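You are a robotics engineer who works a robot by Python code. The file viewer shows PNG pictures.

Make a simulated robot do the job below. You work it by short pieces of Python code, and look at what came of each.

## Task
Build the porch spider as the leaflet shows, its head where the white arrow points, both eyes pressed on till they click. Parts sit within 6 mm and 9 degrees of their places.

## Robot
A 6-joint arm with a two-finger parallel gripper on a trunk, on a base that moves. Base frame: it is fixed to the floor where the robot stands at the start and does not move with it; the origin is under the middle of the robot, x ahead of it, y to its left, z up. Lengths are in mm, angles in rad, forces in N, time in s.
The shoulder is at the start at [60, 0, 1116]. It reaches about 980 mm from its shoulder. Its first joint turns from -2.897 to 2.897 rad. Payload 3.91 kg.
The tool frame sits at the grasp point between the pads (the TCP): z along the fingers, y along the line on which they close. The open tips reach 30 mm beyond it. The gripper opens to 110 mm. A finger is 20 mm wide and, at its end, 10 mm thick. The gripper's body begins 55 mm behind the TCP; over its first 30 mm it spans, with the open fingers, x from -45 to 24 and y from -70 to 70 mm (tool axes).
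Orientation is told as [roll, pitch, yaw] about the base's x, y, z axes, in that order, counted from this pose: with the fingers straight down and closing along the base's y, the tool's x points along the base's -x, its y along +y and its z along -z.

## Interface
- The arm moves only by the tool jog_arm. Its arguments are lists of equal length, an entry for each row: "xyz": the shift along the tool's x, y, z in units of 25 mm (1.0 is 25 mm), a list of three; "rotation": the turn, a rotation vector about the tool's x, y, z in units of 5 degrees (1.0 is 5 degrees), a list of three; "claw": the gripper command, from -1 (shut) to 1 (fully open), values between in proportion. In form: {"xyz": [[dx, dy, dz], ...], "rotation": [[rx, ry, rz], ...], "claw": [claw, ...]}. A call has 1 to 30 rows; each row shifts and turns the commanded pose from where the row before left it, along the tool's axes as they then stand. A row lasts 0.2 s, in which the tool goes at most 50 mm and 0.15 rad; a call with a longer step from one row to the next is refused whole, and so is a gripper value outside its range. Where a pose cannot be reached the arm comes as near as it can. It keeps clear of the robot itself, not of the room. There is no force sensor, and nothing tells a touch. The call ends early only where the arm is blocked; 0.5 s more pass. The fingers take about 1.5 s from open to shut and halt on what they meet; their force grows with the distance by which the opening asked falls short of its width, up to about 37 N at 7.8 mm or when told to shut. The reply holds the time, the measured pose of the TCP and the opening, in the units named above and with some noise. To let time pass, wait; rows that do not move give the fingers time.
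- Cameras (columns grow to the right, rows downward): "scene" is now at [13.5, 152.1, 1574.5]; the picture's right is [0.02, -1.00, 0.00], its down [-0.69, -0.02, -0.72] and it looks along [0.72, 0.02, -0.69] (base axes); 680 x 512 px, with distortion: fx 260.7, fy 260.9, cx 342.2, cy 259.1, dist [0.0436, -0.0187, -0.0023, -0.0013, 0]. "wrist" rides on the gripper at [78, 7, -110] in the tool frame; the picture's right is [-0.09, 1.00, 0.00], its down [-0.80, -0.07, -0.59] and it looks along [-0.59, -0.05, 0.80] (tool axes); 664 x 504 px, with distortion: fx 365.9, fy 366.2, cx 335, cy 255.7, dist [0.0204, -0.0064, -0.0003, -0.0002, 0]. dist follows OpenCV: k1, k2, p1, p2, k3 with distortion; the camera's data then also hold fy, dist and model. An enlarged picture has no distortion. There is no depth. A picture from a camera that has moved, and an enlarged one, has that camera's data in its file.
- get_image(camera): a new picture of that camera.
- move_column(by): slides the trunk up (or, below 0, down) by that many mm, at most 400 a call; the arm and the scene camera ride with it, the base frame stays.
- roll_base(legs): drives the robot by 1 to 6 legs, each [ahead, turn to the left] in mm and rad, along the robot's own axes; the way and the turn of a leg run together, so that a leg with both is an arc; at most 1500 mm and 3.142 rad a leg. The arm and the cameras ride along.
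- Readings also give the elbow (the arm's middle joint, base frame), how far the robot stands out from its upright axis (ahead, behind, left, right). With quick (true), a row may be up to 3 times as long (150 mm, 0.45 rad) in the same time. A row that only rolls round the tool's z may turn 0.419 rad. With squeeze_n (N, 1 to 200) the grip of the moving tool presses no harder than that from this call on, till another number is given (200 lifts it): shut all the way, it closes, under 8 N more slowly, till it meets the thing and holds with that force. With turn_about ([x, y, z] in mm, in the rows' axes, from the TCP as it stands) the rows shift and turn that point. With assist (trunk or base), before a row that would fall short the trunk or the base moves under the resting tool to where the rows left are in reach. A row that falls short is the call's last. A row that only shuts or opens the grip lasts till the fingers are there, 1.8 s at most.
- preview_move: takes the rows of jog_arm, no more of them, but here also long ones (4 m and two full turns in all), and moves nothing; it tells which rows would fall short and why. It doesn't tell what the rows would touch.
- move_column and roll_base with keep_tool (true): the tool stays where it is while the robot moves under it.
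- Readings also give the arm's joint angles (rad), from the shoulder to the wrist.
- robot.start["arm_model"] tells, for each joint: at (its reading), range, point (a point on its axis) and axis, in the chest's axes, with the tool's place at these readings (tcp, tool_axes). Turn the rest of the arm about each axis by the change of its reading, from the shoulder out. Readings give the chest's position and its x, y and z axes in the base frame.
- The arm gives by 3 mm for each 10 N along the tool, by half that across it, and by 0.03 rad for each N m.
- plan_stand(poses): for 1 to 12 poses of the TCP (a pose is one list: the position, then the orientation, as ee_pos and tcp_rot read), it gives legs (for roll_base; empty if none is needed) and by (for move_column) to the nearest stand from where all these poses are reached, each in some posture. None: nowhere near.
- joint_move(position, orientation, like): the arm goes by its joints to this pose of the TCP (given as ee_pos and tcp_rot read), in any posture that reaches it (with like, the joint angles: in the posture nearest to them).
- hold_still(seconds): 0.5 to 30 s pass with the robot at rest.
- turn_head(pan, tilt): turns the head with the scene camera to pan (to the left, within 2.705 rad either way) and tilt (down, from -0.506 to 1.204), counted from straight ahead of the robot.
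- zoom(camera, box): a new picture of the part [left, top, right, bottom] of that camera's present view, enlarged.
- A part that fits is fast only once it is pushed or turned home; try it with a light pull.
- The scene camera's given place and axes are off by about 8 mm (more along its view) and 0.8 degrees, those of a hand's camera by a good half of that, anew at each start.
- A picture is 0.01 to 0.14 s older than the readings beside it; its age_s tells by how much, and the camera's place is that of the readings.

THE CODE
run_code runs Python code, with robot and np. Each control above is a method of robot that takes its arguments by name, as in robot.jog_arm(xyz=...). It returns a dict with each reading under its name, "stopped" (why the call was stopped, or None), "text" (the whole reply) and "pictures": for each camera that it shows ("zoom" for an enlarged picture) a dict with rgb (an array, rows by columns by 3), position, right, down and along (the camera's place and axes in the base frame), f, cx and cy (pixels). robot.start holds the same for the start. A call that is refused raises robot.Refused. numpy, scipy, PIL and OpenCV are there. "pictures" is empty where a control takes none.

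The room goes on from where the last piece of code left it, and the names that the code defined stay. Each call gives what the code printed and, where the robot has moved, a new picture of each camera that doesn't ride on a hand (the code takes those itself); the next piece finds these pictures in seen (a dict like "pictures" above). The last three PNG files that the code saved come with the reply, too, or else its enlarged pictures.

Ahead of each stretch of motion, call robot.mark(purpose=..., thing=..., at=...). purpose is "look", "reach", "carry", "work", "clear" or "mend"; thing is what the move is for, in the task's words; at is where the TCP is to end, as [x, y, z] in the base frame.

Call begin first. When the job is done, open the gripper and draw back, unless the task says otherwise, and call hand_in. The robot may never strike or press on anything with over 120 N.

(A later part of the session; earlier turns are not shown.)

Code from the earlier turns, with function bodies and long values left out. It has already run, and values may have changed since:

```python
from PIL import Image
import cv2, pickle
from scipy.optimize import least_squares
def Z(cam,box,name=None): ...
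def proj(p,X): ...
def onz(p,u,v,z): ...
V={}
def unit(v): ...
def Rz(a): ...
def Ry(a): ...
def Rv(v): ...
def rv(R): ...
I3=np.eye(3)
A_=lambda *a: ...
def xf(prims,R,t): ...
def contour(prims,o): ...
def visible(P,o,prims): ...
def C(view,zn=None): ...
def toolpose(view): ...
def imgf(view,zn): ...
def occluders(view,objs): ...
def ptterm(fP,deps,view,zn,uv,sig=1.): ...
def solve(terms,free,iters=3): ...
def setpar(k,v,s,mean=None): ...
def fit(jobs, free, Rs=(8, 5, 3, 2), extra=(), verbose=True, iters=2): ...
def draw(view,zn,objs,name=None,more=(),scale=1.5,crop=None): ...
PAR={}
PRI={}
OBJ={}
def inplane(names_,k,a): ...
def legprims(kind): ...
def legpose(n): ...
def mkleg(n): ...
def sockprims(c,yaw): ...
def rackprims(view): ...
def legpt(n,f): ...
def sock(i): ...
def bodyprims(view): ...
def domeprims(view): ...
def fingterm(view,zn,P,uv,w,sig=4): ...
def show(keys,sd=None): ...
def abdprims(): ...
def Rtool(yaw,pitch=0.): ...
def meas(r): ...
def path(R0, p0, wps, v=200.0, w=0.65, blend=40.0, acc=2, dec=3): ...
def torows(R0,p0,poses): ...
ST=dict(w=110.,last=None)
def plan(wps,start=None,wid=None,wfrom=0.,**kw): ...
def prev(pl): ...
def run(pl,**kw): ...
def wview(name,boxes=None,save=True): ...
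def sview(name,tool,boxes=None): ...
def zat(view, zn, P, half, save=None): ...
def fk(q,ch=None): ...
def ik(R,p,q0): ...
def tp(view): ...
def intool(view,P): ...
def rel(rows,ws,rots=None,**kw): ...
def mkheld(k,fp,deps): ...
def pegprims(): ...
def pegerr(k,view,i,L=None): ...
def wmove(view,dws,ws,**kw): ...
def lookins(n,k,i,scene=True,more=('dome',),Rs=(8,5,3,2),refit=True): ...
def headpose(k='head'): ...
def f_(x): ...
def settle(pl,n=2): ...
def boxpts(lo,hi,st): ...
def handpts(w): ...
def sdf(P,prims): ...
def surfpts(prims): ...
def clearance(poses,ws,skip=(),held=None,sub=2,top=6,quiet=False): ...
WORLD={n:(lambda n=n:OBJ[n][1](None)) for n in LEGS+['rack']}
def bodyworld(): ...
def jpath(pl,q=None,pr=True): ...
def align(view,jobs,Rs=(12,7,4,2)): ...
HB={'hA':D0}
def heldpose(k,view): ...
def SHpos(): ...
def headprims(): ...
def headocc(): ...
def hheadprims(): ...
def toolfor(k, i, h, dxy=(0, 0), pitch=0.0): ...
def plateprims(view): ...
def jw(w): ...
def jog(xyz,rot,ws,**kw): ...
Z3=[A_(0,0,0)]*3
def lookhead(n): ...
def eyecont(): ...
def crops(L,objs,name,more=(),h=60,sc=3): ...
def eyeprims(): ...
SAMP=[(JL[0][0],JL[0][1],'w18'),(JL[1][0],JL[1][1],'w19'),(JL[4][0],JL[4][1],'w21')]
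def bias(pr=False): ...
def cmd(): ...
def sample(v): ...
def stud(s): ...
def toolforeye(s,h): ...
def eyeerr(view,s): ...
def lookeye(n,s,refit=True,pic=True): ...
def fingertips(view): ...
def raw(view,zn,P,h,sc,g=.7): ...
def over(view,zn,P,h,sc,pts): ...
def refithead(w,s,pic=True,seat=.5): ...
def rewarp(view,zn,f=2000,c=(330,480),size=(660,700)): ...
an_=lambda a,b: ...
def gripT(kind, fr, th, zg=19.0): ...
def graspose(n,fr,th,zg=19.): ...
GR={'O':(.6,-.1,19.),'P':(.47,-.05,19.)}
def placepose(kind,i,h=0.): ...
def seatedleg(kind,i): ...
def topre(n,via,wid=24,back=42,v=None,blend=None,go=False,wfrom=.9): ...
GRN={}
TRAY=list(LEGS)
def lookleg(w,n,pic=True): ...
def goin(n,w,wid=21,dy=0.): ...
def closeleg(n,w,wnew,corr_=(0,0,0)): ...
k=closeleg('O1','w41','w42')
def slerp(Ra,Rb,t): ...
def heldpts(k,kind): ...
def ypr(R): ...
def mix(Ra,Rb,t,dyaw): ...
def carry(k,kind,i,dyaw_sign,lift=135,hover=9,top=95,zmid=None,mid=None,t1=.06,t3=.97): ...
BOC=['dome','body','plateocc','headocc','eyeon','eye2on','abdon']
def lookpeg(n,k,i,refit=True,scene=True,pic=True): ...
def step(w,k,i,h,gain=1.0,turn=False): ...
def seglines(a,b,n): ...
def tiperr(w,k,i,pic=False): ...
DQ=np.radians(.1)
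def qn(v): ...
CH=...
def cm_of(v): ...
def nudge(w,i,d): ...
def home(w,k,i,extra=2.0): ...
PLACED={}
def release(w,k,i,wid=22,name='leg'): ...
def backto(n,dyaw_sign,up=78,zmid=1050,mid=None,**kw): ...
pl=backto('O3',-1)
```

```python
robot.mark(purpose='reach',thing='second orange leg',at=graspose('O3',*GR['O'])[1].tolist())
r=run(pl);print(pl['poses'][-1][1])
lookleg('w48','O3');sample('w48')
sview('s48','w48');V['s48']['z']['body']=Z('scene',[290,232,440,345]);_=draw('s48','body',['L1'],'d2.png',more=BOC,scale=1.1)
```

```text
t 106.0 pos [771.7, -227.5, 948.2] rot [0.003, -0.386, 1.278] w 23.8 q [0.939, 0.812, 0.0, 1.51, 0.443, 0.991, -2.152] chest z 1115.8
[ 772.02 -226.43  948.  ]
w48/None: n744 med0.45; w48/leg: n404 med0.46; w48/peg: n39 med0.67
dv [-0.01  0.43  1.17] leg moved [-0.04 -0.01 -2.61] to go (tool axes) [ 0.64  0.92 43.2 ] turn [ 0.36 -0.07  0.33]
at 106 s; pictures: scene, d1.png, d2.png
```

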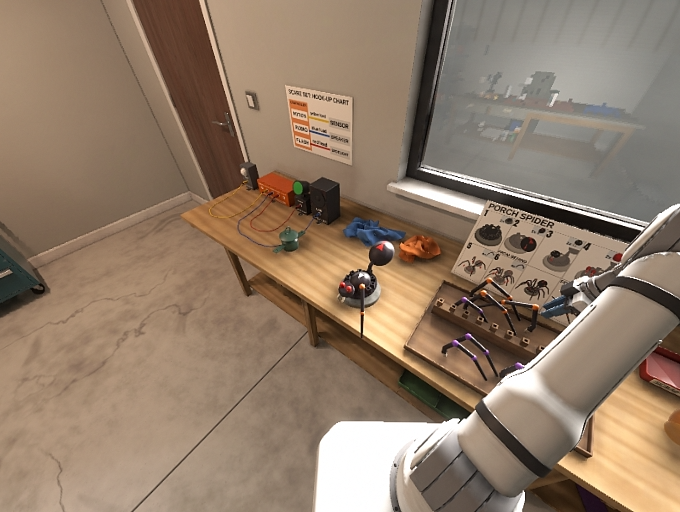

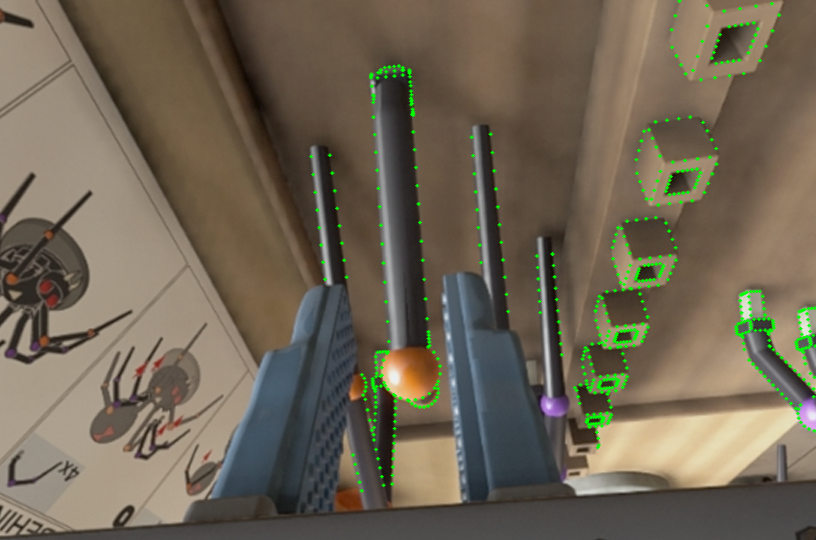

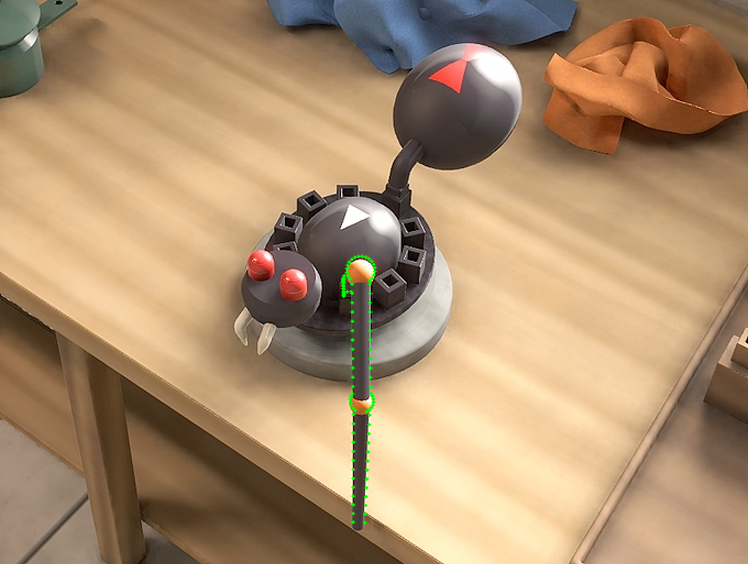

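```python
r=goin('O3','w48')
lookleg('w49','O3',pic=False);sample('w49')
```

```text
t 107.7 pos [774.0, -212.7, 907.9] rot [-0.007, -0.393, 1.276] w 20.9 q [0.92, 0.862, 0.0, 1.545, 0.489, 0.906, -2.189] chest z 1115.8
w49/None: n586 med0.44; w49/leg: n336 med0.48; w49/peg: n26 med0.52
dv [-1.09  0.65  0.56] leg moved [-0.11  0.01 -1.02] to go (tool axes) [-1.37 -1.51  1.08] turn [-0.22  0.25  0.09]
at 108 s; pictures: scene, 396_zoom.png, 397_zoom.png
```

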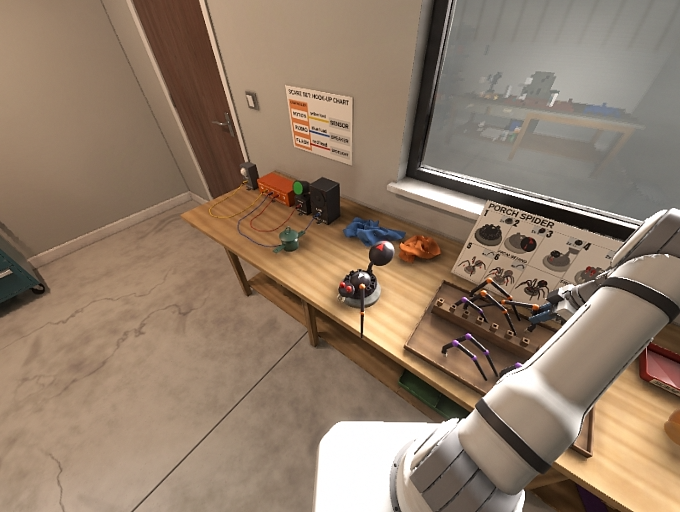

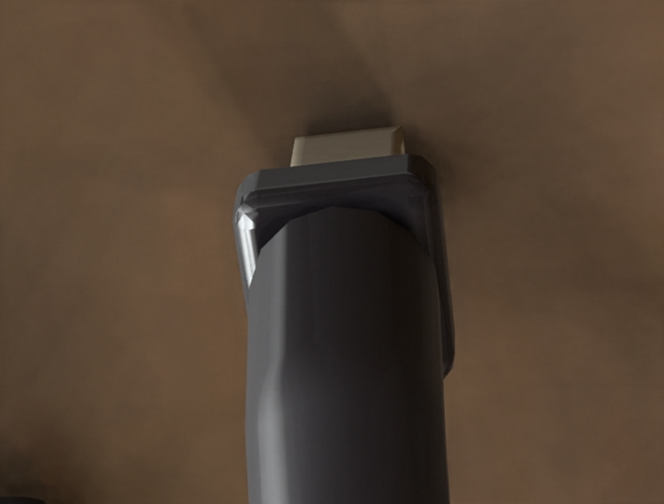

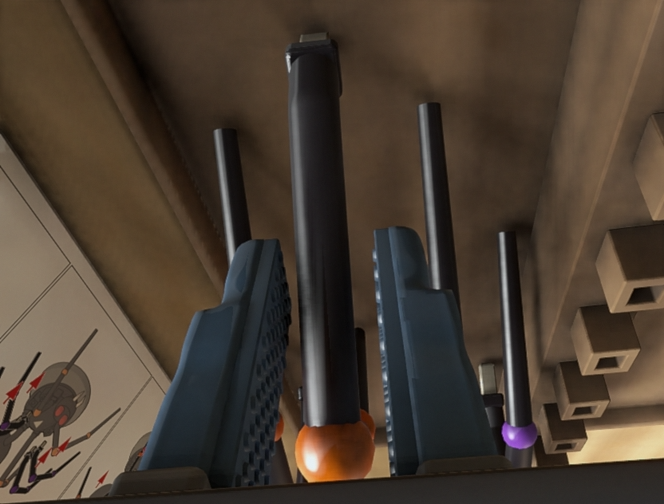

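```python
k=closeleg('O3','w49','w50',(0,-1.3,.6))
pl=carry(k,'O',9,+1,lift=150,top=135,zmid=1125)
```

```text
t 109.2 pos [775.9, -213.1, 908.1] rot [-0.004, -0.392, 1.266] w 11.1 q [0.918, 0.866, 0.0, 1.538, 0.49, 0.904, -2.178] chest z 1115.8
w50/leg: n50 med0.53; w50/peg: n36 med0.76
in hand [36.93  0.66 74.69] shift [-0.01 -0.19 -0.  ] turn [ 0.81 -0.81  0.81] sd [0.09 0.04 0.47 0.23 0.22 0.38]
q min [-0.3   0.35  0.    1.46  0.11  0.87 -2.18] max [ 0.92  0.87  0.    1.76  0.49  1.14 -1.57] max step [0.1  0.07 0.   0.08 0.04 0.07 0.05] end [-0.3   0.73  0.    1.55  0.12  0.87 -1.61]
clear: held-body 7.0@24, held-table 11.6@0, held-O4 16.1@3, held-head 17.1@24, held-O2 22.9@4, held-eyes 32.3@24, finger-eyes 33.8@24
28 rows; dyaw 0.91
at 109 s; pictures: scene, d1.png
```

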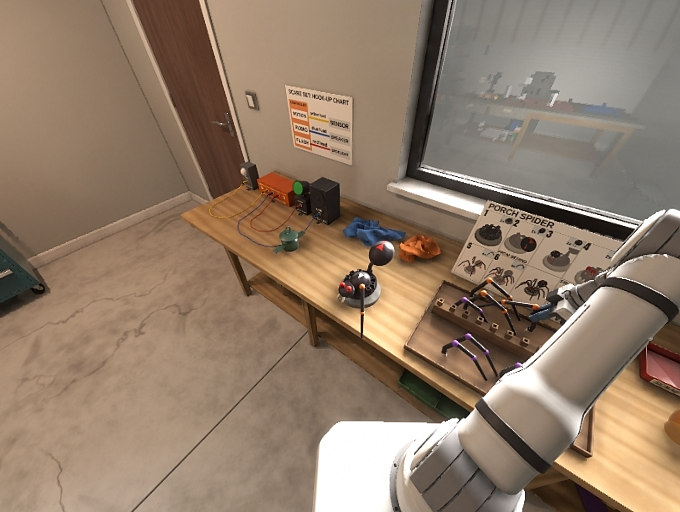

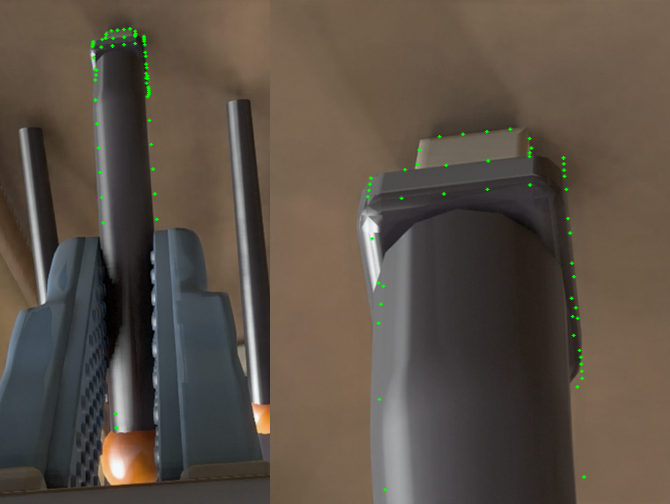

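```python
def padterm(k):
    kind=k[1]
    def fn():
        h=PAR[k];R=Rv(h[3:])@HB[k];sh=PAR['sh'+kind];Hp=A_(0,0,PAR['LS'][4]);K=A_(sh[0],0,sh[1]);fr=GRN.get(k[1:],GR[kind])[0];u=unit(K-Hp);G=Hp+(K-Hp)*fr
        return np.array([(R@(G+u*s)+h[:3])[1]-.05 for s in(-13,13)])/.08
    return dict(deps=[k],fn=fn,rob=50,tag=('pt','pad'))
def fitheld(k,w,h0=None):
    if h0 is not None: setpar(k,h0,[.6,.8,.6,.02,.004,.02])
    h0=PAR[k].copy();solve([padterm(k)],[k],2)
    sd=fit([(w,'leg',[k],[]),(w,'peg',[k],[])],[k],Rs=(9,6,4,2),extra=[padterm(k)])
    print('in hand',PAR[k][:3],'shift',(PAR[k]-h0)[:3],'turn',np.degrees(PAR[k][3:]),'sd',sd[k]*[1,1,1,57,57,57])
    a=draw(w,'leg',[k],scale=1,crop=[200,0,470,504]);b=draw(w,'peg',[k],scale=1,crop=[130,0,530,504])
    Image.fromarray(np.hstack([a,b])).save('d1.png')
fitheld(k,'w50',PRI[k][0].copy())
def closeleg(n,w,wnew,corr_=(0,0,0)):
    rows=([list(corr_),[0,0,0]] if np.any(corr_) else [])+[[0,0,0],[0,0,0]]
    rel(rows,[ST['w']]*(len(rows)-2)+[0,0])
    kind=n[0];TRAY.remove(n);WORLD.pop(n)
    wview(wnew,save=False);R,t=legpose(n);sh=PAR['sh'+kind];K=t+R@A_(sh[0],0,sh[1])
    zat(wnew,'peg',t+R@A_(0,0,-5),16);zat(wnew,'leg',[t+R@A_(0,0,-17),K],12)
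    fit([(wnew,None,TRAY+['rack'],[n])],['dv_'+wnew],Rs=(7,4,2),verbose=False)
    Rt_,pt_=toolpose(wnew);k='h'+n;HB[k]=Rt_.T@R
    mkheld(k,lambda:legprims(kind),['LS','sh'+kind]);fitheld(k,wnew,[*((t-pt_)@Rt_),0,0,0]);return k
pl=carry(k,'O',9,+1,lift=150,top=135,zmid=1125)
```

```text
pt/pad: n2 med0.51; w50/leg: n55 med0.55; w50/peg: n39 med0.48
in hand [36.99  0.42 74.5 ] shift [ 0.05 -0.43 -0.2 ] turn [-0.45 -0.07 -0.13] sd [0.09 0.04 0.47 0.19 0.19 0.27]
q min [-0.29  0.35  0.    1.49  0.12  0.83 -2.18] max [ 0.92  0.87  0.    1.77  0.49  1.14 -1.57] max step [0.1  0.07 0.   0.08 0.03 0.07 0.05] end [-0.29  0.72  0.    1.57  0.14  0.83 -1.62]
clear: held-body 7.0@24, held-table 11.8@0, held-head 17.1@24, held-O4 18.6@0, held-O2 19.0@4, held-eyes 32.3@24, finger-eyes 33.2@24
28 rows; dyaw 0.89
at 109 s; pictures: d1.png
```

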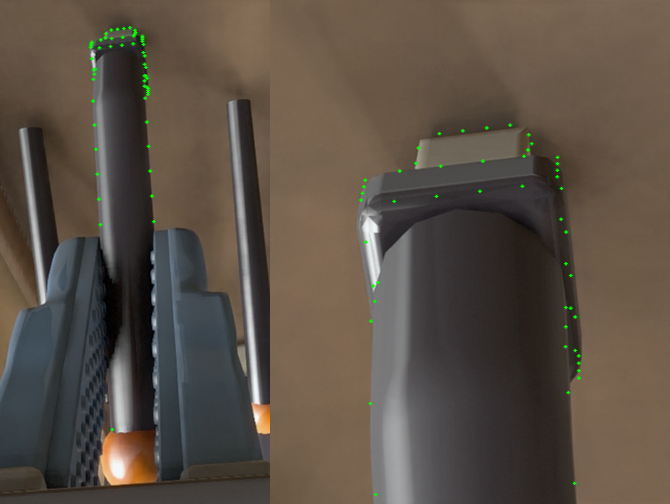

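```python
pl=carry(k,'O',9,+1,lift=150,top=135,zmid=1125,hover=7)
robot.mark(purpose='carry',thing='second orange leg',at=toolfor(k,9,-17)[1].tolist())
r=run(pl);print(pl['poses'][-1][1])
PRI[k]=(PAR[k].copy(),A_(.3,.3,.5,.006,.004,.006))
lookpeg('51',k,9,scene=1);sample('w51');e=tiperr('w51',k,9)
```

```text
q min [-0.29  0.35  0.    1.49  0.12  0.83 -2.18] max [ 0.92  0.87  0.    1.77  0.49  1.14 -1.57] max step [0.1  0.07 0.   0.08 0.03 0.07 0.05] end [-0.29  0.73  0.    1.57  0.14  0.83 -1.62]
clear: held-body 6.0@24, held-table 11.8@0, held-head 16.8@24, held-O4 18.6@0, held-O2 19.0@4, held-eyes 31.8@24, finger-eyes 31.8@24
28 rows; dyaw 0.89
t 114.9 pos [713.6, 410.4, 968.6] rot [-0.01, -0.104, 2.154] w 11.1 q [-0.29, 0.721, 0.0, 1.58, 0.138, 0.831, -1.614] chest z 1115.8
[712.68 413.2  967.8 ]
w51/None: n123 med0.63; w51/b: n99 med0.52; w51/a: n74 med0.84; w51/leg: n57 med0.48
tool [ 712.23  411.95  969.24   -8.95 -101.74 2155.  ] hand [37.02  0.36 74.36] [-0.5  -0.03 -0.17] 
peg err [-0.91  1.36  8.6 ] [ 0.19  0.08 -0.16] over [-0.45 -1.25  1.45]
tip fix [ 0.22 -0.27] hole fix [0.07 0.05] -> tip err [-0.76  1.05  8.6 ]
at 115 s; pictures: scene, d1.png
```

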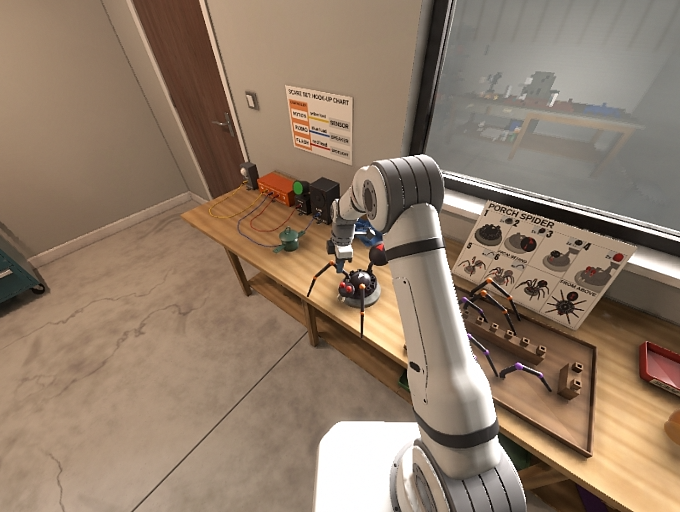

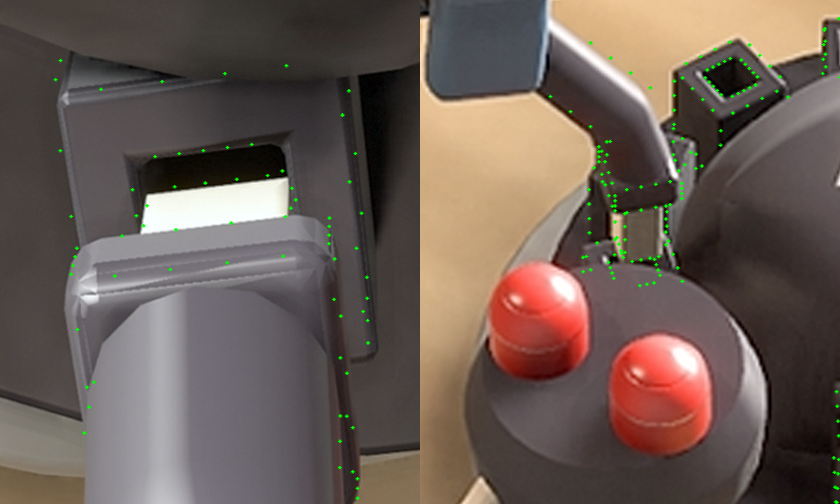

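```python
def lower(w,i,d):
    d=np.array(d,float);Rs=Rz(sock(i)[1]);return wmove(w,[Rs@(d*[.7,.7,.5]),Rs@(d*[.3,.3,.5])]+Z3,0)
r=lower('w51',9,(.7,-1.2,-6.2))
lookpeg('52',k,9,scene=2,pic=False);e=tiperr('w52',k,9,True)
```

```text
t 116.0 pos [713.9, 412.7, 962.8] rot [-0.01, -0.104, 2.154] w 11.1 q [-0.29, 0.733, 0.0, 1.576, 0.14, 0.82, -1.616] chest z 1115.8
w52/None: n131 med0.52; w52/b: n101 med0.55; w52/a: n78 med0.87; w52/leg: n57 med0.57; s52/peg: n415 med0.35; s52/leg: n118 med0.57
tool [ 713.62  412.95  961.4   -11.05 -102.77 2153.18] hand [36.98  0.34 74.26] [-0.59  0.06  0.17] 
peg err [-0.76 -0.47  0.82] [ 0.19  0.11 -0.6 ] over [ 0.34 -1.43 -0.34]
tip fix [ 0.22 -0.29] hole fix [0.1  0.04] -> tip err [-0.64 -0.79  0.82]
at 116 s; pictures: scene, d1.png
```

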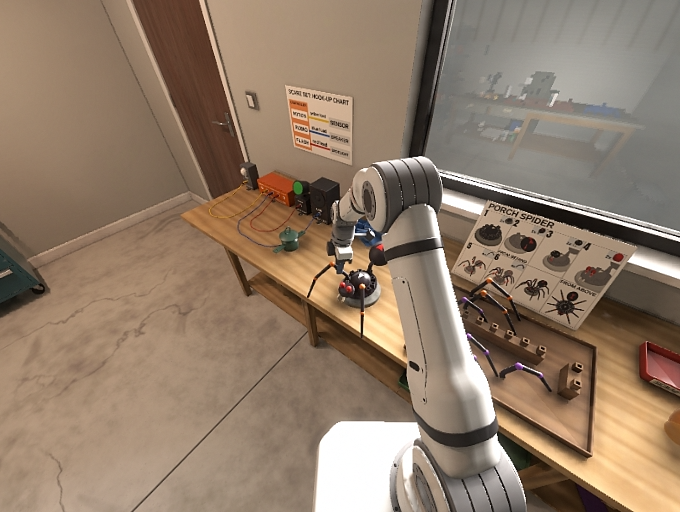

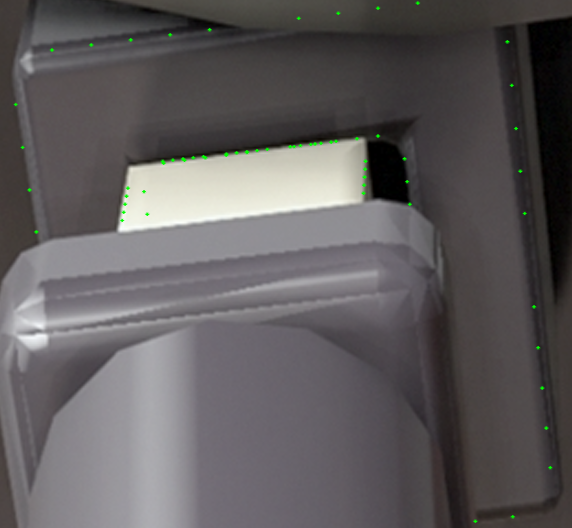

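```python
import itertools
GRID=np.array(list(itertools.product(range(-2,3),range(-2,3),range(-2,3),range(-3,4),range(-3,4),range(-3,4))),float)
def intmove(w,P,d,wz=.3,wr=.35):
    # P: point in tool axes, d: wanted world shift of it; gives a jog row of whole joint steps
    q=qn(w)*DQ;ii=[0,1,3,4,5,6];R0,p0=fk(q,CH);J=[]
    for j in ii:
        q2=q.copy();q2[j]+=DQ;R,p=fk(q2,CH);J.append(np.r_[p+R@P-p0-R0@P,np.degrees(rv(R@R0.T))])
    J=np.array(J).T;n0=np.round(np.linalg.solve(J,np.r_[d,0,0,0]));N=GRID+n0
    E=N@J.T-np.r_[d,0,0,0];c=((E*[1,1,wz,wr,wr,wr])**2).sum(1)+.002*((N-n0)**2).sum(1);n=N[c.argmin()]
    q2=q.copy();q2[ii]+=n*DQ;R,p=fk(q2,CH);print('steps',n.astype(int),'expect',(J@n)[:3],'deg',(J@n)[3:])
    return R0.T@(p-p0),rv(R0.T@R)
def tippt(k): h=PAR[k];return h[:3]+Rv(h[3:])@HB[k]@A_(0,0,-PAR['LS'][1])
def inudge(w,k,i,d,**kw):
    t,a=intmove(w,tippt(k),Rz(sock(i)[1])@np.array(d,float),**kw);return rel([t]+Z3,0,rots=[a]+Z3)
def moved(a,b,k):
    f=lambda T:T[1]+T[0]@tippt(k);print('dn',(qn(b)-qn(a))[[0,1,3,4,5,6]].astype(int),'seen',f(toolpose(b))-f(toolpose(a)))
r=inudge('w52',k,9,(.64,.79,0.0))
lookpeg('53',k,9,scene=0,pic=False,refit=False);e=tiperr('w53',k,9,True);moved('w52','w53',k)
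```

```text
Traceback (most recent call last):
  File "code115", line 18, in <module>
    r=inudge('w52',k,9,(.64,.79,0.0))
  File "code115", line 15, in inudge
    t,a=intmove(w,tippt(k),Rz(sock(i)[1])@np.array(d,float),**kw);return rel([t]+Z3,0,rots=[a]+Z3)
        ~~~~~~~^^^^^^^^^^^^^^^^^^^^^^^^^^^^^^^^^^^^^^^^^^^^^^^^^^
  File "code115", line 6, in intmove
    q=qn(w)*DQ;ii=[0,1,3,4,5,6];R0,p0=fk(q,CH);J=[]
                                ^^^^^
ValueError: too many values to unpack (expected 2)
at 116 s; pictures: none, as the robot has not moved
```

```python
def intmove(w,P,d,wz=.3,wr=.35):
    q=qn(w)*DQ;ii=[0,1,3,4,5,6];R0,p0=fk(q,CH)[:2];J=[]
    for j in ii:
        q2=q.copy();q2[j]+=DQ;R,p=fk(q2,CH)[:2];J.append(np.r_[p+R@P-p0-R0@P,np.degrees(rv(R@R0.T))])
    J=np.array(J).T;n0=np.round(np.linalg.solve(J,np.r_[d,0,0,0]));N=GRID+n0
    E=N@J.T-np.r_[d,0,0,0];c=((E*[1,1,wz,wr,wr,wr])**2).sum(1)+.002*((N-n0)**2).sum(1);n=N[c.argmin()]
    q2=q.copy();q2[ii]+=n*DQ;R,p=fk(q2,CH)[:2];print('steps',n.astype(int),'expect',(J@n)[:3],'deg',(J@n)[3:])
    return R0.T@(p-p0),rv(R0.T@R)
r=inudge('w52',k,9,(.64,.79,0.0))
lookpeg('53',k,9,scene=0,pic=False,refit=False);e=tiperr('w53',k,9,True);moved('w52','w53',k)
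```

```text
steps [-1 -1  2 -1 -1  0] expect [-1.04 -0.    0.01] deg [-0.07 -0.05  0.16]
t 116.9 pos [711.9, 412.9, 961.9] rot [-0.011, -0.101, 2.163] w 11.1 q [-0.291, 0.733, 0.0, 1.58, 0.14, 0.82, -1.621] chest z 1115.8
w53/None: n123 med0.73; w53/b: n81 med0.53; w53/a: n24 med1.17
tool [ 712.05  412.96  961.56  -10.38 -103.35 2164.12] hand [36.98  0.34 74.26] [-0.59  0.06  0.17] 
peg err [0.18 0.57 0.97] [0.23 0.08 0.03] over [-0.04 -1.48 -0.14]
tip fix [ 0.19 -0.28] hole fix [0.06 0.19] -> tip err [0.31 0.1  0.97]
dn [-1  0  2  0  0 -3] seen [-1.39  0.2   0.15]
at 117 s; pictures: scene, d1.png
```

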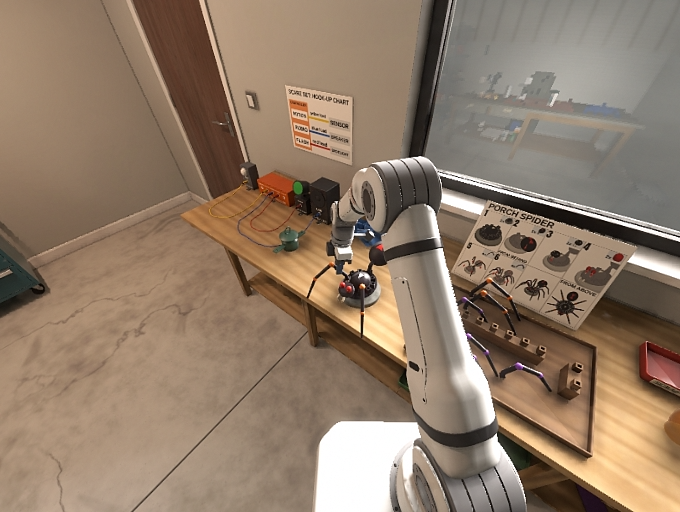

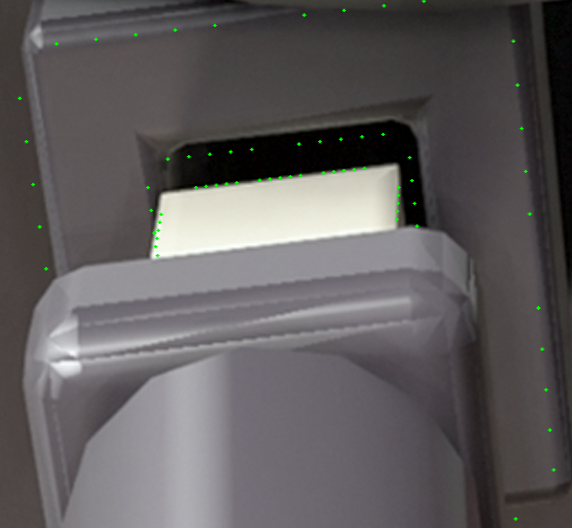

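```python
def coarse(w,zns,objs,more,span=2.4,st=.1):
    # grid search of the view's sideways shift for the best edge match
    sc=0;g=np.arange(-span,span+1e-6,st);GX,GY=np.meshgrid(g,g)
    occ=occluders(w,list(objs)+list(more))
    for zn in zns:
        cam=C(w,zn);o=cam['position'];im=cv2.GaussianBlur(imgf(w,zn),(0,0),1.0);gx=cv2.Sobel(im,-1,1,0)/8;gy=cv2.Sobel(im,-1,0,1)/8
        for ob in objs:
            P,T=contour(OBJ[ob][1](w),o);uv=proj(cam,P);t=unit(proj(cam,P+unit(T)*.05)-uv+1e-9);n=np.c_[-t[:,1],t[:,0]]
            ok=visible(P,o,occ)&(uv[:,0]>0)&(uv[:,1]>0)&(uv[:,0]<im.shape[1])&(uv[:,1]<im.shape[0])
            for p,q,nn in zip(P[ok],uv[ok],n[ok]):
                s=cam['f']/((p-o)@cam['along']);U=(q[0]-GX*s).astype(np.float32);W_=(q[1]-GY*s).astype(np.float32)
                a=cv2.remap(gx,U,W_,cv2.INTER_LINEAR)*nn[0]+cv2.remap(gy,U,W_,cv2.INTER_LINEAR)*nn[1]
                sc=sc+np.sqrt(np.minimum(np.linalg.norm(a,axis=2),25))
    j=np.unravel_index(np.argmax(sc),sc.shape);PAR['dv_'+w][:2]+=[GX[j],GY[j]];return GX[j],GY[j]
def fitbody(w,k,i):
    o2=BOC+[k];PRI['dv_'+w]=(np.zeros(6),A_(.8,.8,.7,.0012,.0012,.0012))
    c=coarse(w,['b','a'],['body','plate'],o2)
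    jobs=[(w,None,['body','plate'],o2),(w,'b',['body','plate'],o2),(w,'a',['body'],o2)]
    fit(jobs,['dv_'+w],Rs=(4,3,2),verbose=False);return jobs
def lookpeg(n,k,i,refit=True,scene=0,pic=True,new=True):
    w='w'+n;s='s'+n;S,_=sock(i);sh=PAR['sh'+k[1]]
    if new:
        wview(w,save=False);Ro,t=heldpose(k,w)
        zat(w,'a',[S,t],14);zat(w,'b',[sock(j)[0] for j in((i-1)%10,i,(i+1)%10)],18);zat(w,'leg',[t+Ro@A_(0,0,-17),t+Ro@A_(sh[0],0,sh[1])],12)
    Ro,t=heldpose(k,w);o2=BOC+[k]
    jobs=fitbody(w,k,i);free=['dv_'+w]
    if refit: jobs+=[(w,'a',[k],['body']),(w,'leg',[k],['body'])];free+=[k]
    if scene:
        sview(s,w);zat(s,'peg',[S,t],5);zat(s,'leg',[S,t+Ro@A_(sh[0],0,sh[1]),t+Ro@A_(sh[4],0,sh[5])],15)
        if scene==2:
            fit([(s,'peg',['body'],o2)],['dv_'+s],Rs=(3,2),verbose=False)
            jobs+=[(s,'peg',['body',k],o2),(s,'leg',[k],o2)];free+=['dv_'+s]
    fit(jobs,free,Rs=(3,2),extra=[padterm(k)] if refit else [])
    e,a=pegerr(k,w,i)
    print('tool',tp(w),'hand',PAR[k][:3],np.degrees(PAR[k][3:]),'\npeg err',e,a,'over',(toolpose(w)[1]-cmd()[1]))
    if e[2]>-.3: e=tiperr(w,k,i)
    def cr_(view,zn,h,sc,objs,more):
        u,v=proj(C(view,zn),S+A_(0,0,4))[0];u=int(np.clip(u,h,664-h));v=int(np.clip(v,h*1.2,504-h*1.2))
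        return cv2.resize(draw(view,zn,objs,more=more,scale=sc,crop=[u-h,v-h*1.2,u+h,v+h*1.2]),(420,504))
    ims=[cr_(w,'a',140,1.5,['_t','_s'],['_c']) if e[2]>-.3 else cr_(w,'a',140,1.5,[k,'body'],BOC)]+([cr_(s,'peg',70,3,[k,'body'],BOC)] if scene else [])
    Image.fromarray(np.hstack(ims)).save('d1.png');return e
e=lookpeg('53',k,9,refit=False,new=False);moved('w52','w53',k)
```

```text
w53/None: n125 med0.67; w53/b: n107 med0.56; w53/a: n38 med1.03
tool [ 712.07  413.54  961.28  -10.31 -103.09 2164.69] hand [36.98  0.34 74.26] [-0.59  0.06  0.17] 
peg err [0.63 0.22 0.7 ] [0.23 0.09 0.06] over [-0.03 -0.89 -0.42]
tip fix [ 0.2  -0.28] hole fix [0.05 0.1 ] -> tip err [ 0.79 -0.17  0.7 ]
dn [-1  0  2  0  0 -3] seen [-1.35  0.77 -0.12]
at 117 s; pictures: d1.png
```

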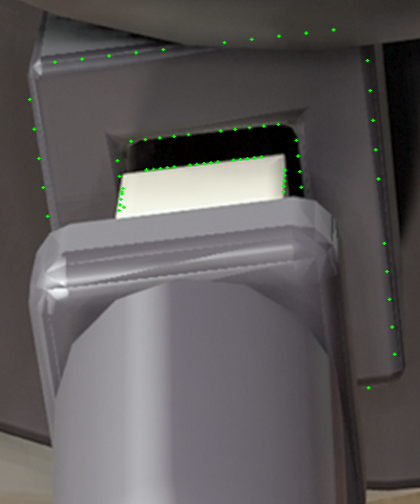

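```python
def enter(w,i,e,pre=.9,depth=3.0):
    Rs=Rz(sock(i)[1]);d=-A_(e[0],e[1],0)
    return wmove(w,[Rs@(d*.6)+A_(0,0,-(e[2]+pre)*.5),Rs@(d*.4)+A_(0,0,-(e[2]+pre)*.5),A_(0,0,0),A_(0,0,-(depth-pre))]+Z3[:2],0)
r=enter('w53',9,e)
e=lookpeg('54',k,9,refit=True,scene=1)
```

```text
t 118.2 pos [713.2, 412.7, 957.4] rot [-0.01, -0.101, 2.16] w 11.1 q [-0.291, 0.74, 0.0, 1.578, 0.14, 0.815, -1.621] chest z 1115.8
pt/pad: n2 med0.33; w54/None: n128 med0.67; w54/b: n104 med0.46; w54/a: n74 med0.78; w54/leg: n53 med0.65
tool [ 712.58  413.26  957.61   -7.01 -102.2  2162.11] hand [37.03  0.35 74.26] [-0.45 -0.06 -0.22] 
peg err [ 0.01  0.29 -2.95] [0.24 0.02 0.31] over [ 0.17 -0.43 -0.39]
at 118 s; pictures: scene, d1.png
```

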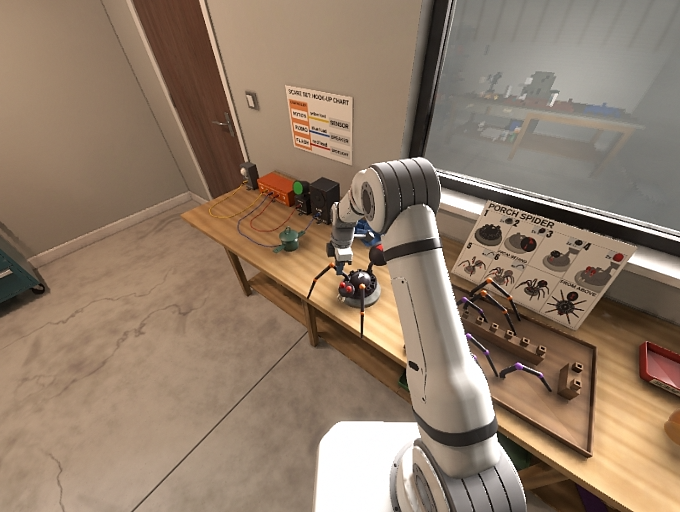

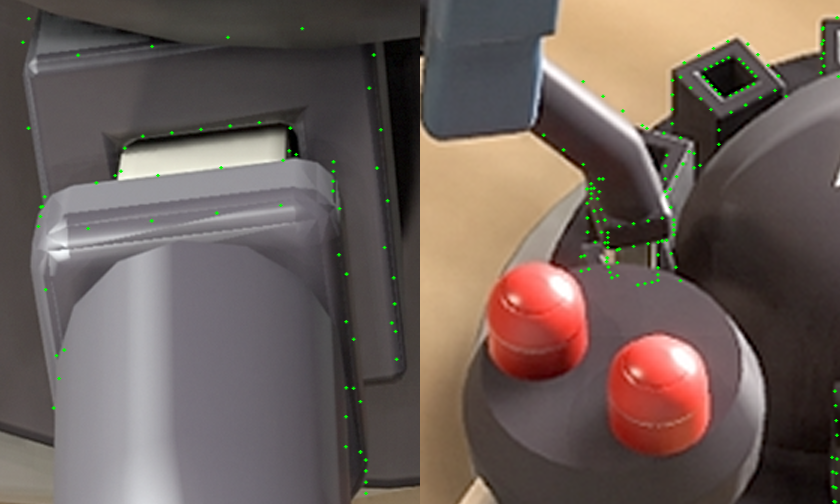

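```python
r=home('w54',k,9)
e=lookpeg('55',k,9,refit=True,scene=1)
```

```text
t 119.5 pos [713.6, 412.7, 944.7] rot [-0.01, -0.1, 2.16] w 11.1 q [-0.291, 0.761, 0.0, 1.581, 0.138, 0.791, -1.625] chest z 1115.9
pt/pad: n2 med0.33; w55/None: n133 med0.56; w55/b: n104 med0.60; w55/a: n62 med0.66; w55/leg: n47 med0.49
tool [ 712.42  413.28  943.68  -11.67 -100.34 2160.56] hand [37.03  0.35 74.38] [-0.48 -0.11 -0.26] 
peg err [ -0.04   0.04 -16.94] [0.   0.08 0.24] over [-0.18 -0.5   1.43]
at 120 s; pictures: scene, d1.png
```

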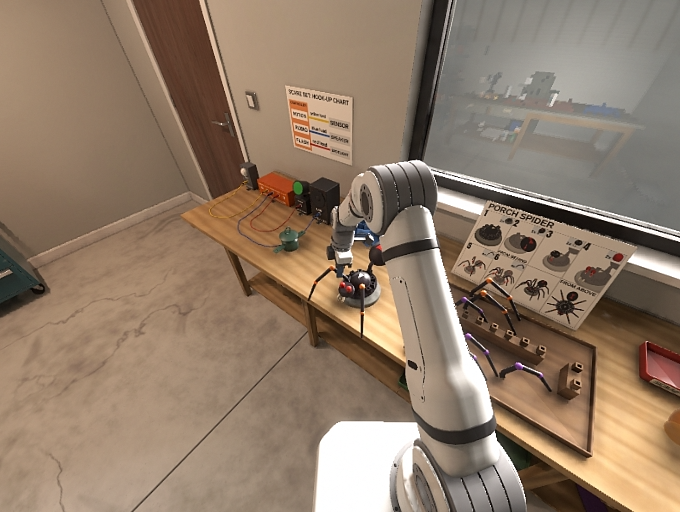

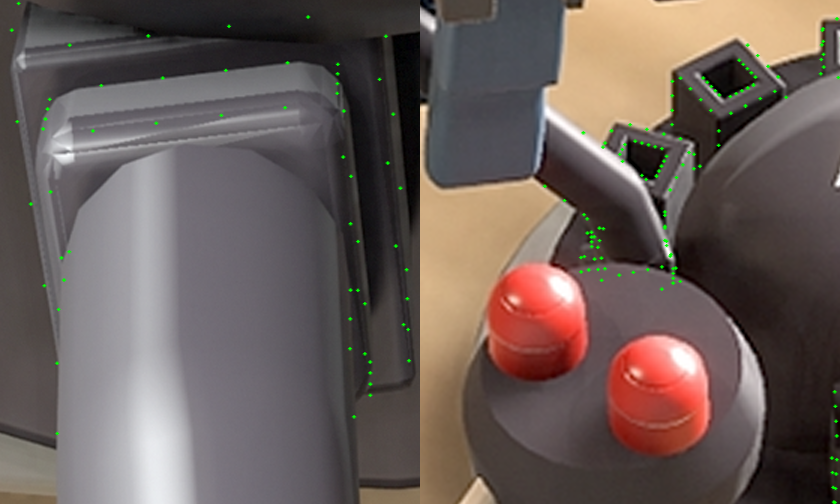

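```python
def backto(n,dyaw_sign,up=78,zmid=1050,mid=None,w=.72,**kw):
    Rc,pc=cmd();R,p=graspose(n,*GRN.get(n,GR[n[0]]))
    dy=(ypr(R)[2]-ypr(Rc)[2])%(2*np.pi)
    if dyaw_sign<0: dy-=2*np.pi
    back=kw.pop('back',42);wid=kw.pop('wid',24);hi=kw.pop('hi',55)
    p1=pc-Rc[:,2]*up;p3=p-R[:,2]*(back+hi);pm=(p1+p3)/2 if mid is None else A_(*mid,0);pm[2]=zmid
    wp=[(Rc,pc-Rc[:,2]*up*.6),(mix(Rc,R,.03,dy),p1),(mix(Rc,R,.52,dy),pm),(R,p3),(R,p-R[:,2]*back)]
    pl=plan(wp,start=(Rc,pc),wid=wid,wfrom=2,v=[150,190,235,235,120],w=w,blend=[10,30,80,30])
    pl=settle(pl,min(3,max(0,30-len(pl['xyz']))) if len(pl['xyz'])<=30 else 3)
    Q=jpath(pl);clearance(pl['poses'],pl['ws']);print(len(pl['xyz']),'rows; dyaw',round(dy,2));return pl
r=release('w55',k,9,name='second orange leg')
pl=backto('O4',-1,w=1.05,zmid=1075,mid=(770,190))
r=robot.preview_move(xyz=pl['xyz'],rotation=pl['rot'],claw=[w/55-1 for w in pl['ws']]);print(r['text'])
```

```text
t 120.4 pos [712.6, 411.3, 944.7] rot [-0.01, -0.1, 2.16] w 22.1 q [-0.29, 0.757, 0.0, 1.588, 0.14, 0.787, -1.625] chest z 1115.8
q min [-0.29  0.4   0.    1.38 -0.45  0.64 -1.62] max [0.34 0.87 0.   1.86 0.14 1.09 2.09] max step [0.04 0.06 0.   0.08 0.07 0.07 0.23] end [ 0.34  0.87  0.    1.4  -0.44  1.03  2.09]
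clear: finger-L9 4.6@0, finger-O4 10.3@25, finger-eyes 14.4@0, finger-head 17.2@0, finger-O2 35.9@25, hand-L9 50.0@0
29 rows; dyaw -4.0
every row is in reach
at 120 s; pictures: scene
```

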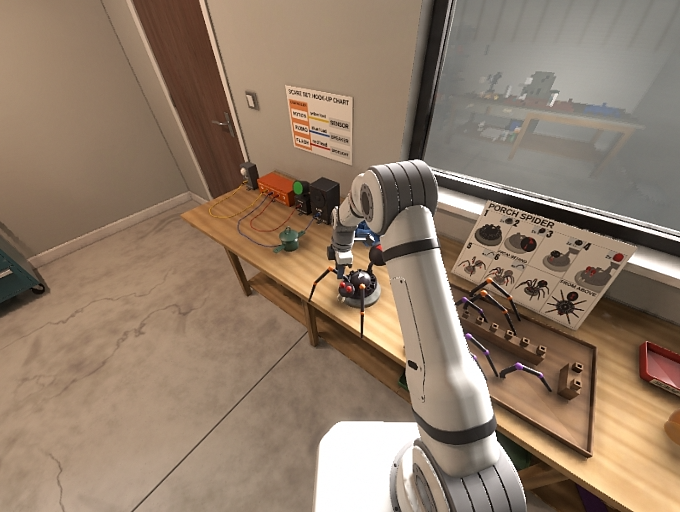

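```python
pl=backto('O4',-1,w=1.05,zmid=1075,mid=(770,190),back=48)
robot.mark(purpose='reach',thing='third orange leg',at=graspose('O4',*GR['O'])[1].tolist())
r=run(pl,quick=True);print(pl['poses'][-1][1])
lookleg('w56','O4');sample('w56')
sview('s56','w56');V['s56']['z']['body']=Z('scene',[290,232,440,345]);_=draw('s56','body',['L1','L9'],'d2.png',more=BOC,scale=1.1)
```

```text
q min [-0.29  0.4   0.    1.38 -0.45  0.64 -1.62] max [0.34 0.86 0.   1.86 0.14 1.1  2.09] max step [0.04 0.06 0.   0.08 0.07 0.07 0.23] end [ 0.34  0.86  0.    1.4  -0.44  1.04  2.09]
clear: finger-L9 4.6@0, finger-O4 12.6@25, finger-eyes 14.4@0, finger-head 17.2@0, finger-O2 36.9@25, hand-L9 50.0@0
29 rows; dyaw -4.0
t 126.3 pos [860.2, -35.5, 955.4] rot [-0.003, -0.387, -1.829] w 23.6 q [0.347, 0.855, 0.0, 1.403, -0.438, 1.033, 2.08] chest z 1115.8
[860.28 -31.99 953.55]
w56/None: n676 med0.39; w56/leg: n275 med0.48; w56/peg: n30 med1.11
dv [-0.13  0.76 -0.82] leg moved [-0.01 -0.01  0.84] to go (tool axes) [ 3.43 -1.11 48.51] turn [-0.03 -0.1   0.18]
at 126 s; pictures: scene, d1.png, d2.png
```

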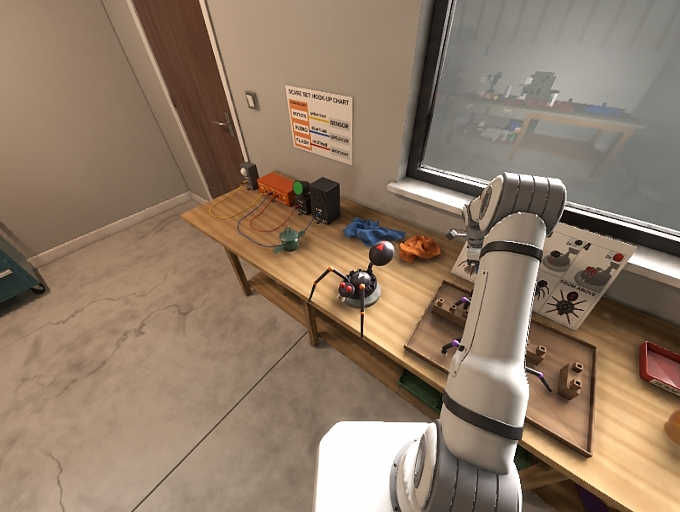

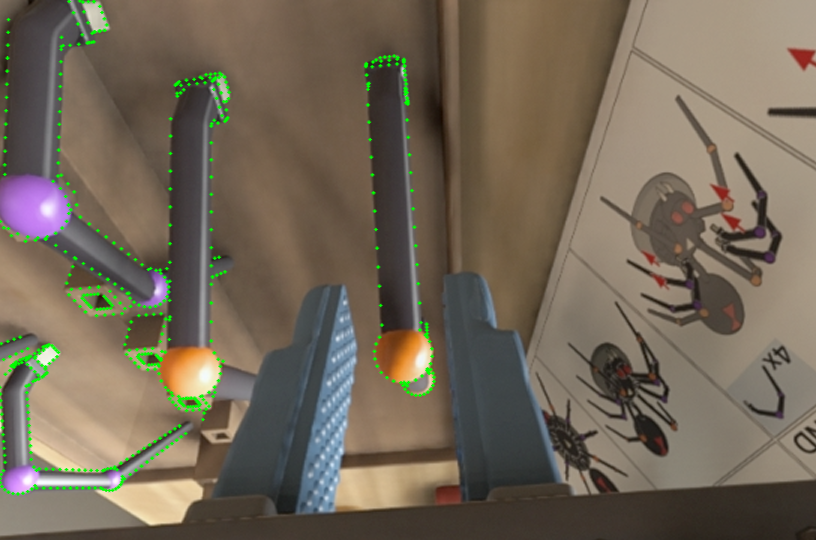

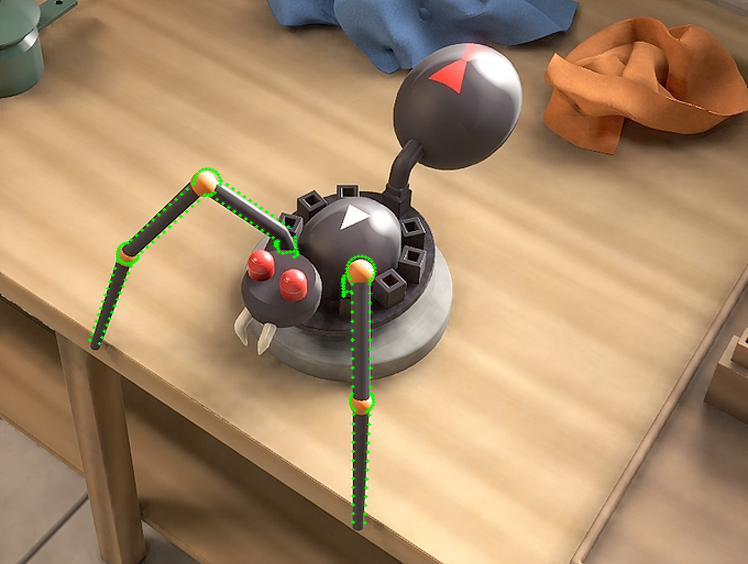

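```python
def bias(pr=False):
    c=A_(700,0,900)
    def f(x):
        Rb=Rv(x[3:6]);o=[]
        for j,(R,p,v) in enumerate(SAMP):
            Rm,pm=toolpose(v);wt=.93**(len(SAMP)-1-j);o+=[(Rb@(p-c)+c+x[:3]+Rm@x[6:9]-pm)/1.0*wt,rv(Rb@R@Rm.T)/.003*wt]
        return np.concatenate(o+[x[6:9]/[1.5,1.5,.3],np.zeros(3)])
    s=least_squares(f,np.zeros(9));x=s.x
    if pr: print('bias',x*[1,1,1,1e3,1e3,1e3,1,1,1],'\n',-s.fun.reshape(-1,6)[-9:-1]*[1,1,1,3,3,3])
    BX[:]=x
    return lambda R,p:(Rv(x[3:6])@R,Rv(x[3:6])@(p-c)+c+x[:3]+Rv(x[3:6])@R@x[6:9])
BX=np.zeros(9);bias(True)
r=goin('O4','w56')
lookleg('w57','O4',pic=True);sample('w57')
```

```text
bias [-3.18 -1.78  0.23  0.36  0.34 -3.98 -1.14  0.37  0.02] 
 [[-0.22  0.17 -0.48  0.46 -0.81 -0.39]
 [ 0.39 -0.64 -0.99  1.1   1.38 -1.5 ]
 [-0.31  0.53  0.32  0.14 -0.08  3.24]
 [-0.38  1.31 -1.43  2.54  1.29 -2.19]
 [ 0.86  0.13  0.23  0.1   2.59  3.8 ]
 [-1.02 -0.83  0.64  2.61 -1.78  3.24]
 [ 0.5  -0.57  0.88 -1.89  1.14 -3.27]
 [ 0.17 -0.87  1.14  2.16  0.82  3.42]]
t 128.2 pos [854.2, -48.8, 908.0] rot [0.002, -0.392, -1.834] w 21.2 q [0.367, 0.916, 0.0, 1.431, -0.476, 0.948, 2.122] chest z 1115.8
w57/None: n437 med0.48; w57/leg: n216 med0.53; w57/peg: n28 med0.85
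dv [-0.51 -0.09 -0.63] leg moved [-0.01 -0.04 -0.73] to go (tool axes) [-1.41  1.28 -0.88] turn [ 0.04  0.21 -0.09]
at 128 s; pictures: scene, d1.png
```

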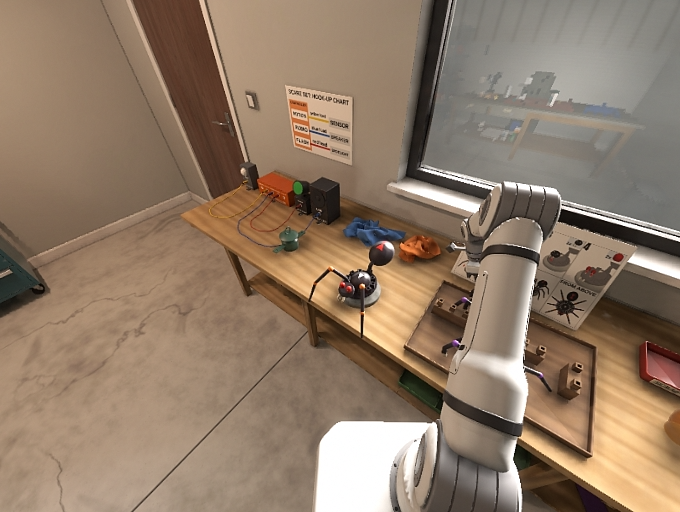

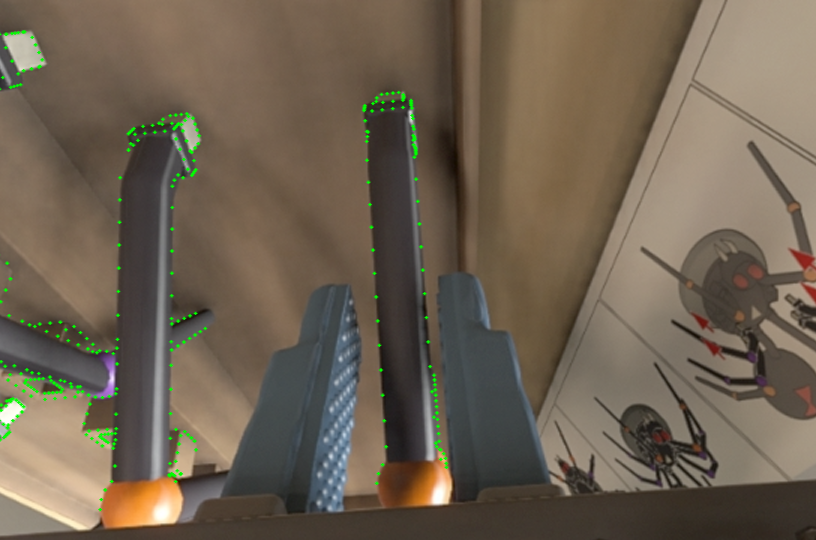

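```python
k=closeleg('O4','w57','w58',(0,1.05,0))
c=C('s56','body');cl=[onz(c,u/1.1,v/1.1,803) for u,v in[(385,72),(300,35),(470,45),(548,118),(610,150),(20,95)]];print(np.round(cl))
WORLD['cloth']=lambda:[('ell',A_(1090,400,805),I3,A_(95,150,45))];WORLD['cloth2']=lambda:[('ell',A_(1050,140,805),I3,A_(95,100,65))]
pl=carry(k,'O',6,+1,lift=150,top=165,zmid=1135,hover=7,mid=(800,170));_=prev(pl)
```

```text
t 129.7 pos [853.7, -49.1, 907.3] rot [0.002, -0.392, -1.834] w 11.0 q [0.368, 0.918, 0.0, 1.428, -0.475, 0.949, 2.121] chest z 1115.8
pt/pad: n2 med0.01; w58/leg: n57 med0.50; w58/peg: n37 med0.56
in hand [37.63  0.08 73.93] shift [-0.04  0.02 -0.01] turn [-0.08 -0.16  0.07] sd [0.09 0.04 0.49 0.18 0.16 0.27]
[[1016.  398.  803.]
 [1040.  489.  803.]
 [1080.  334.  803.]
 [1006.  245.  803.]
 [ 984.  187.  803.]
 [ 874.  698.  803.]]
q min [-0.18  0.45  0.    1.18 -0.47  0.87  0.2 ] max [ 0.37  0.92  0.    1.61 -0.02  1.15  2.12] max step [0.05 0.07 0.   0.09 0.03 0.07 0.13] end [-0.18  0.86  0.    1.31 -0.03  0.87  0.2 ]
clear: held-body 5.9@25, held-table 12.6@0, held-tray 19.4@0, held-abd 24.1@25, finger-abd 38.4@25, finger-O2 40.7@0, held-cloth 48.6@25
29 rows; dyaw 2.17
29 rows: every row is in reach
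at 130 s; pictures: scene, d1.png
```

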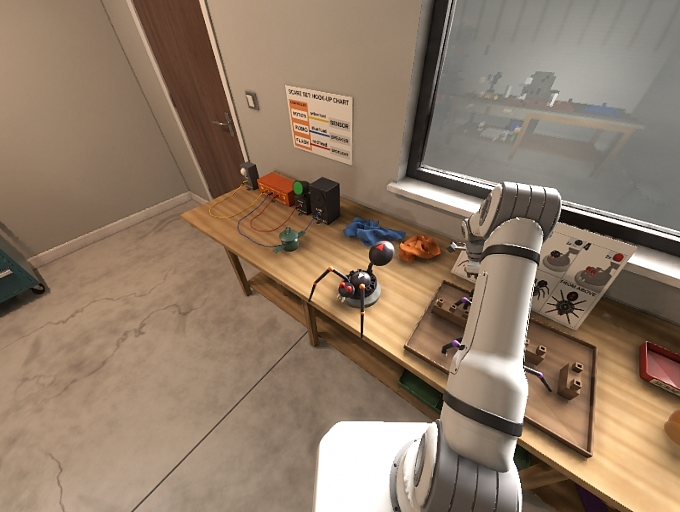

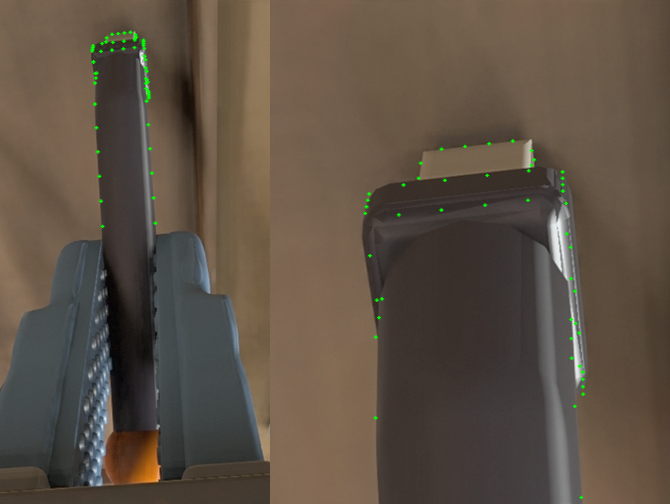

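```python
robot.mark(purpose='carry',thing='third orange leg',at=toolfor(k,6,-17)[1].tolist())
r=run(pl);print(pl['poses'][-1][1])
PRI[k]=(PAR[k].copy(),A_(.3,.3,.5,.006,.004,.006))
e=lookpeg('59',k,6,scene=1);sample('w59')
```

```text
t 135.6 pos [829.2, 375.1, 965.3] rot [-0.005, -0.1, 0.333] w 11.0 q [-0.182, 0.859, 0.0, 1.314, -0.031, 0.871, 0.211] chest z 1115.8
[829.86 375.18 967.23]
pt/pad: n2 med0.04; w59/None: n127 med0.58; w59/b: n116 med0.54; w59/a: n76 med0.53; w59/leg: n57 med0.52
tool [ 829.6   376.27  966.73   -6.03 -101.47  332.17] hand [37.69  0.05 73.94] [-0.03 -0.2   0.09] 
peg err [0.18 0.71 6.44] [-0.31 -0.12 -0.19] over [-1.27 -0.48 -0.2 ]
tip fix [ 0.01 -0.09] hole fix [-0.01  0.08] -> tip err [0.21 0.55 6.44]
at 136 s; pictures: scene, d1.png
```

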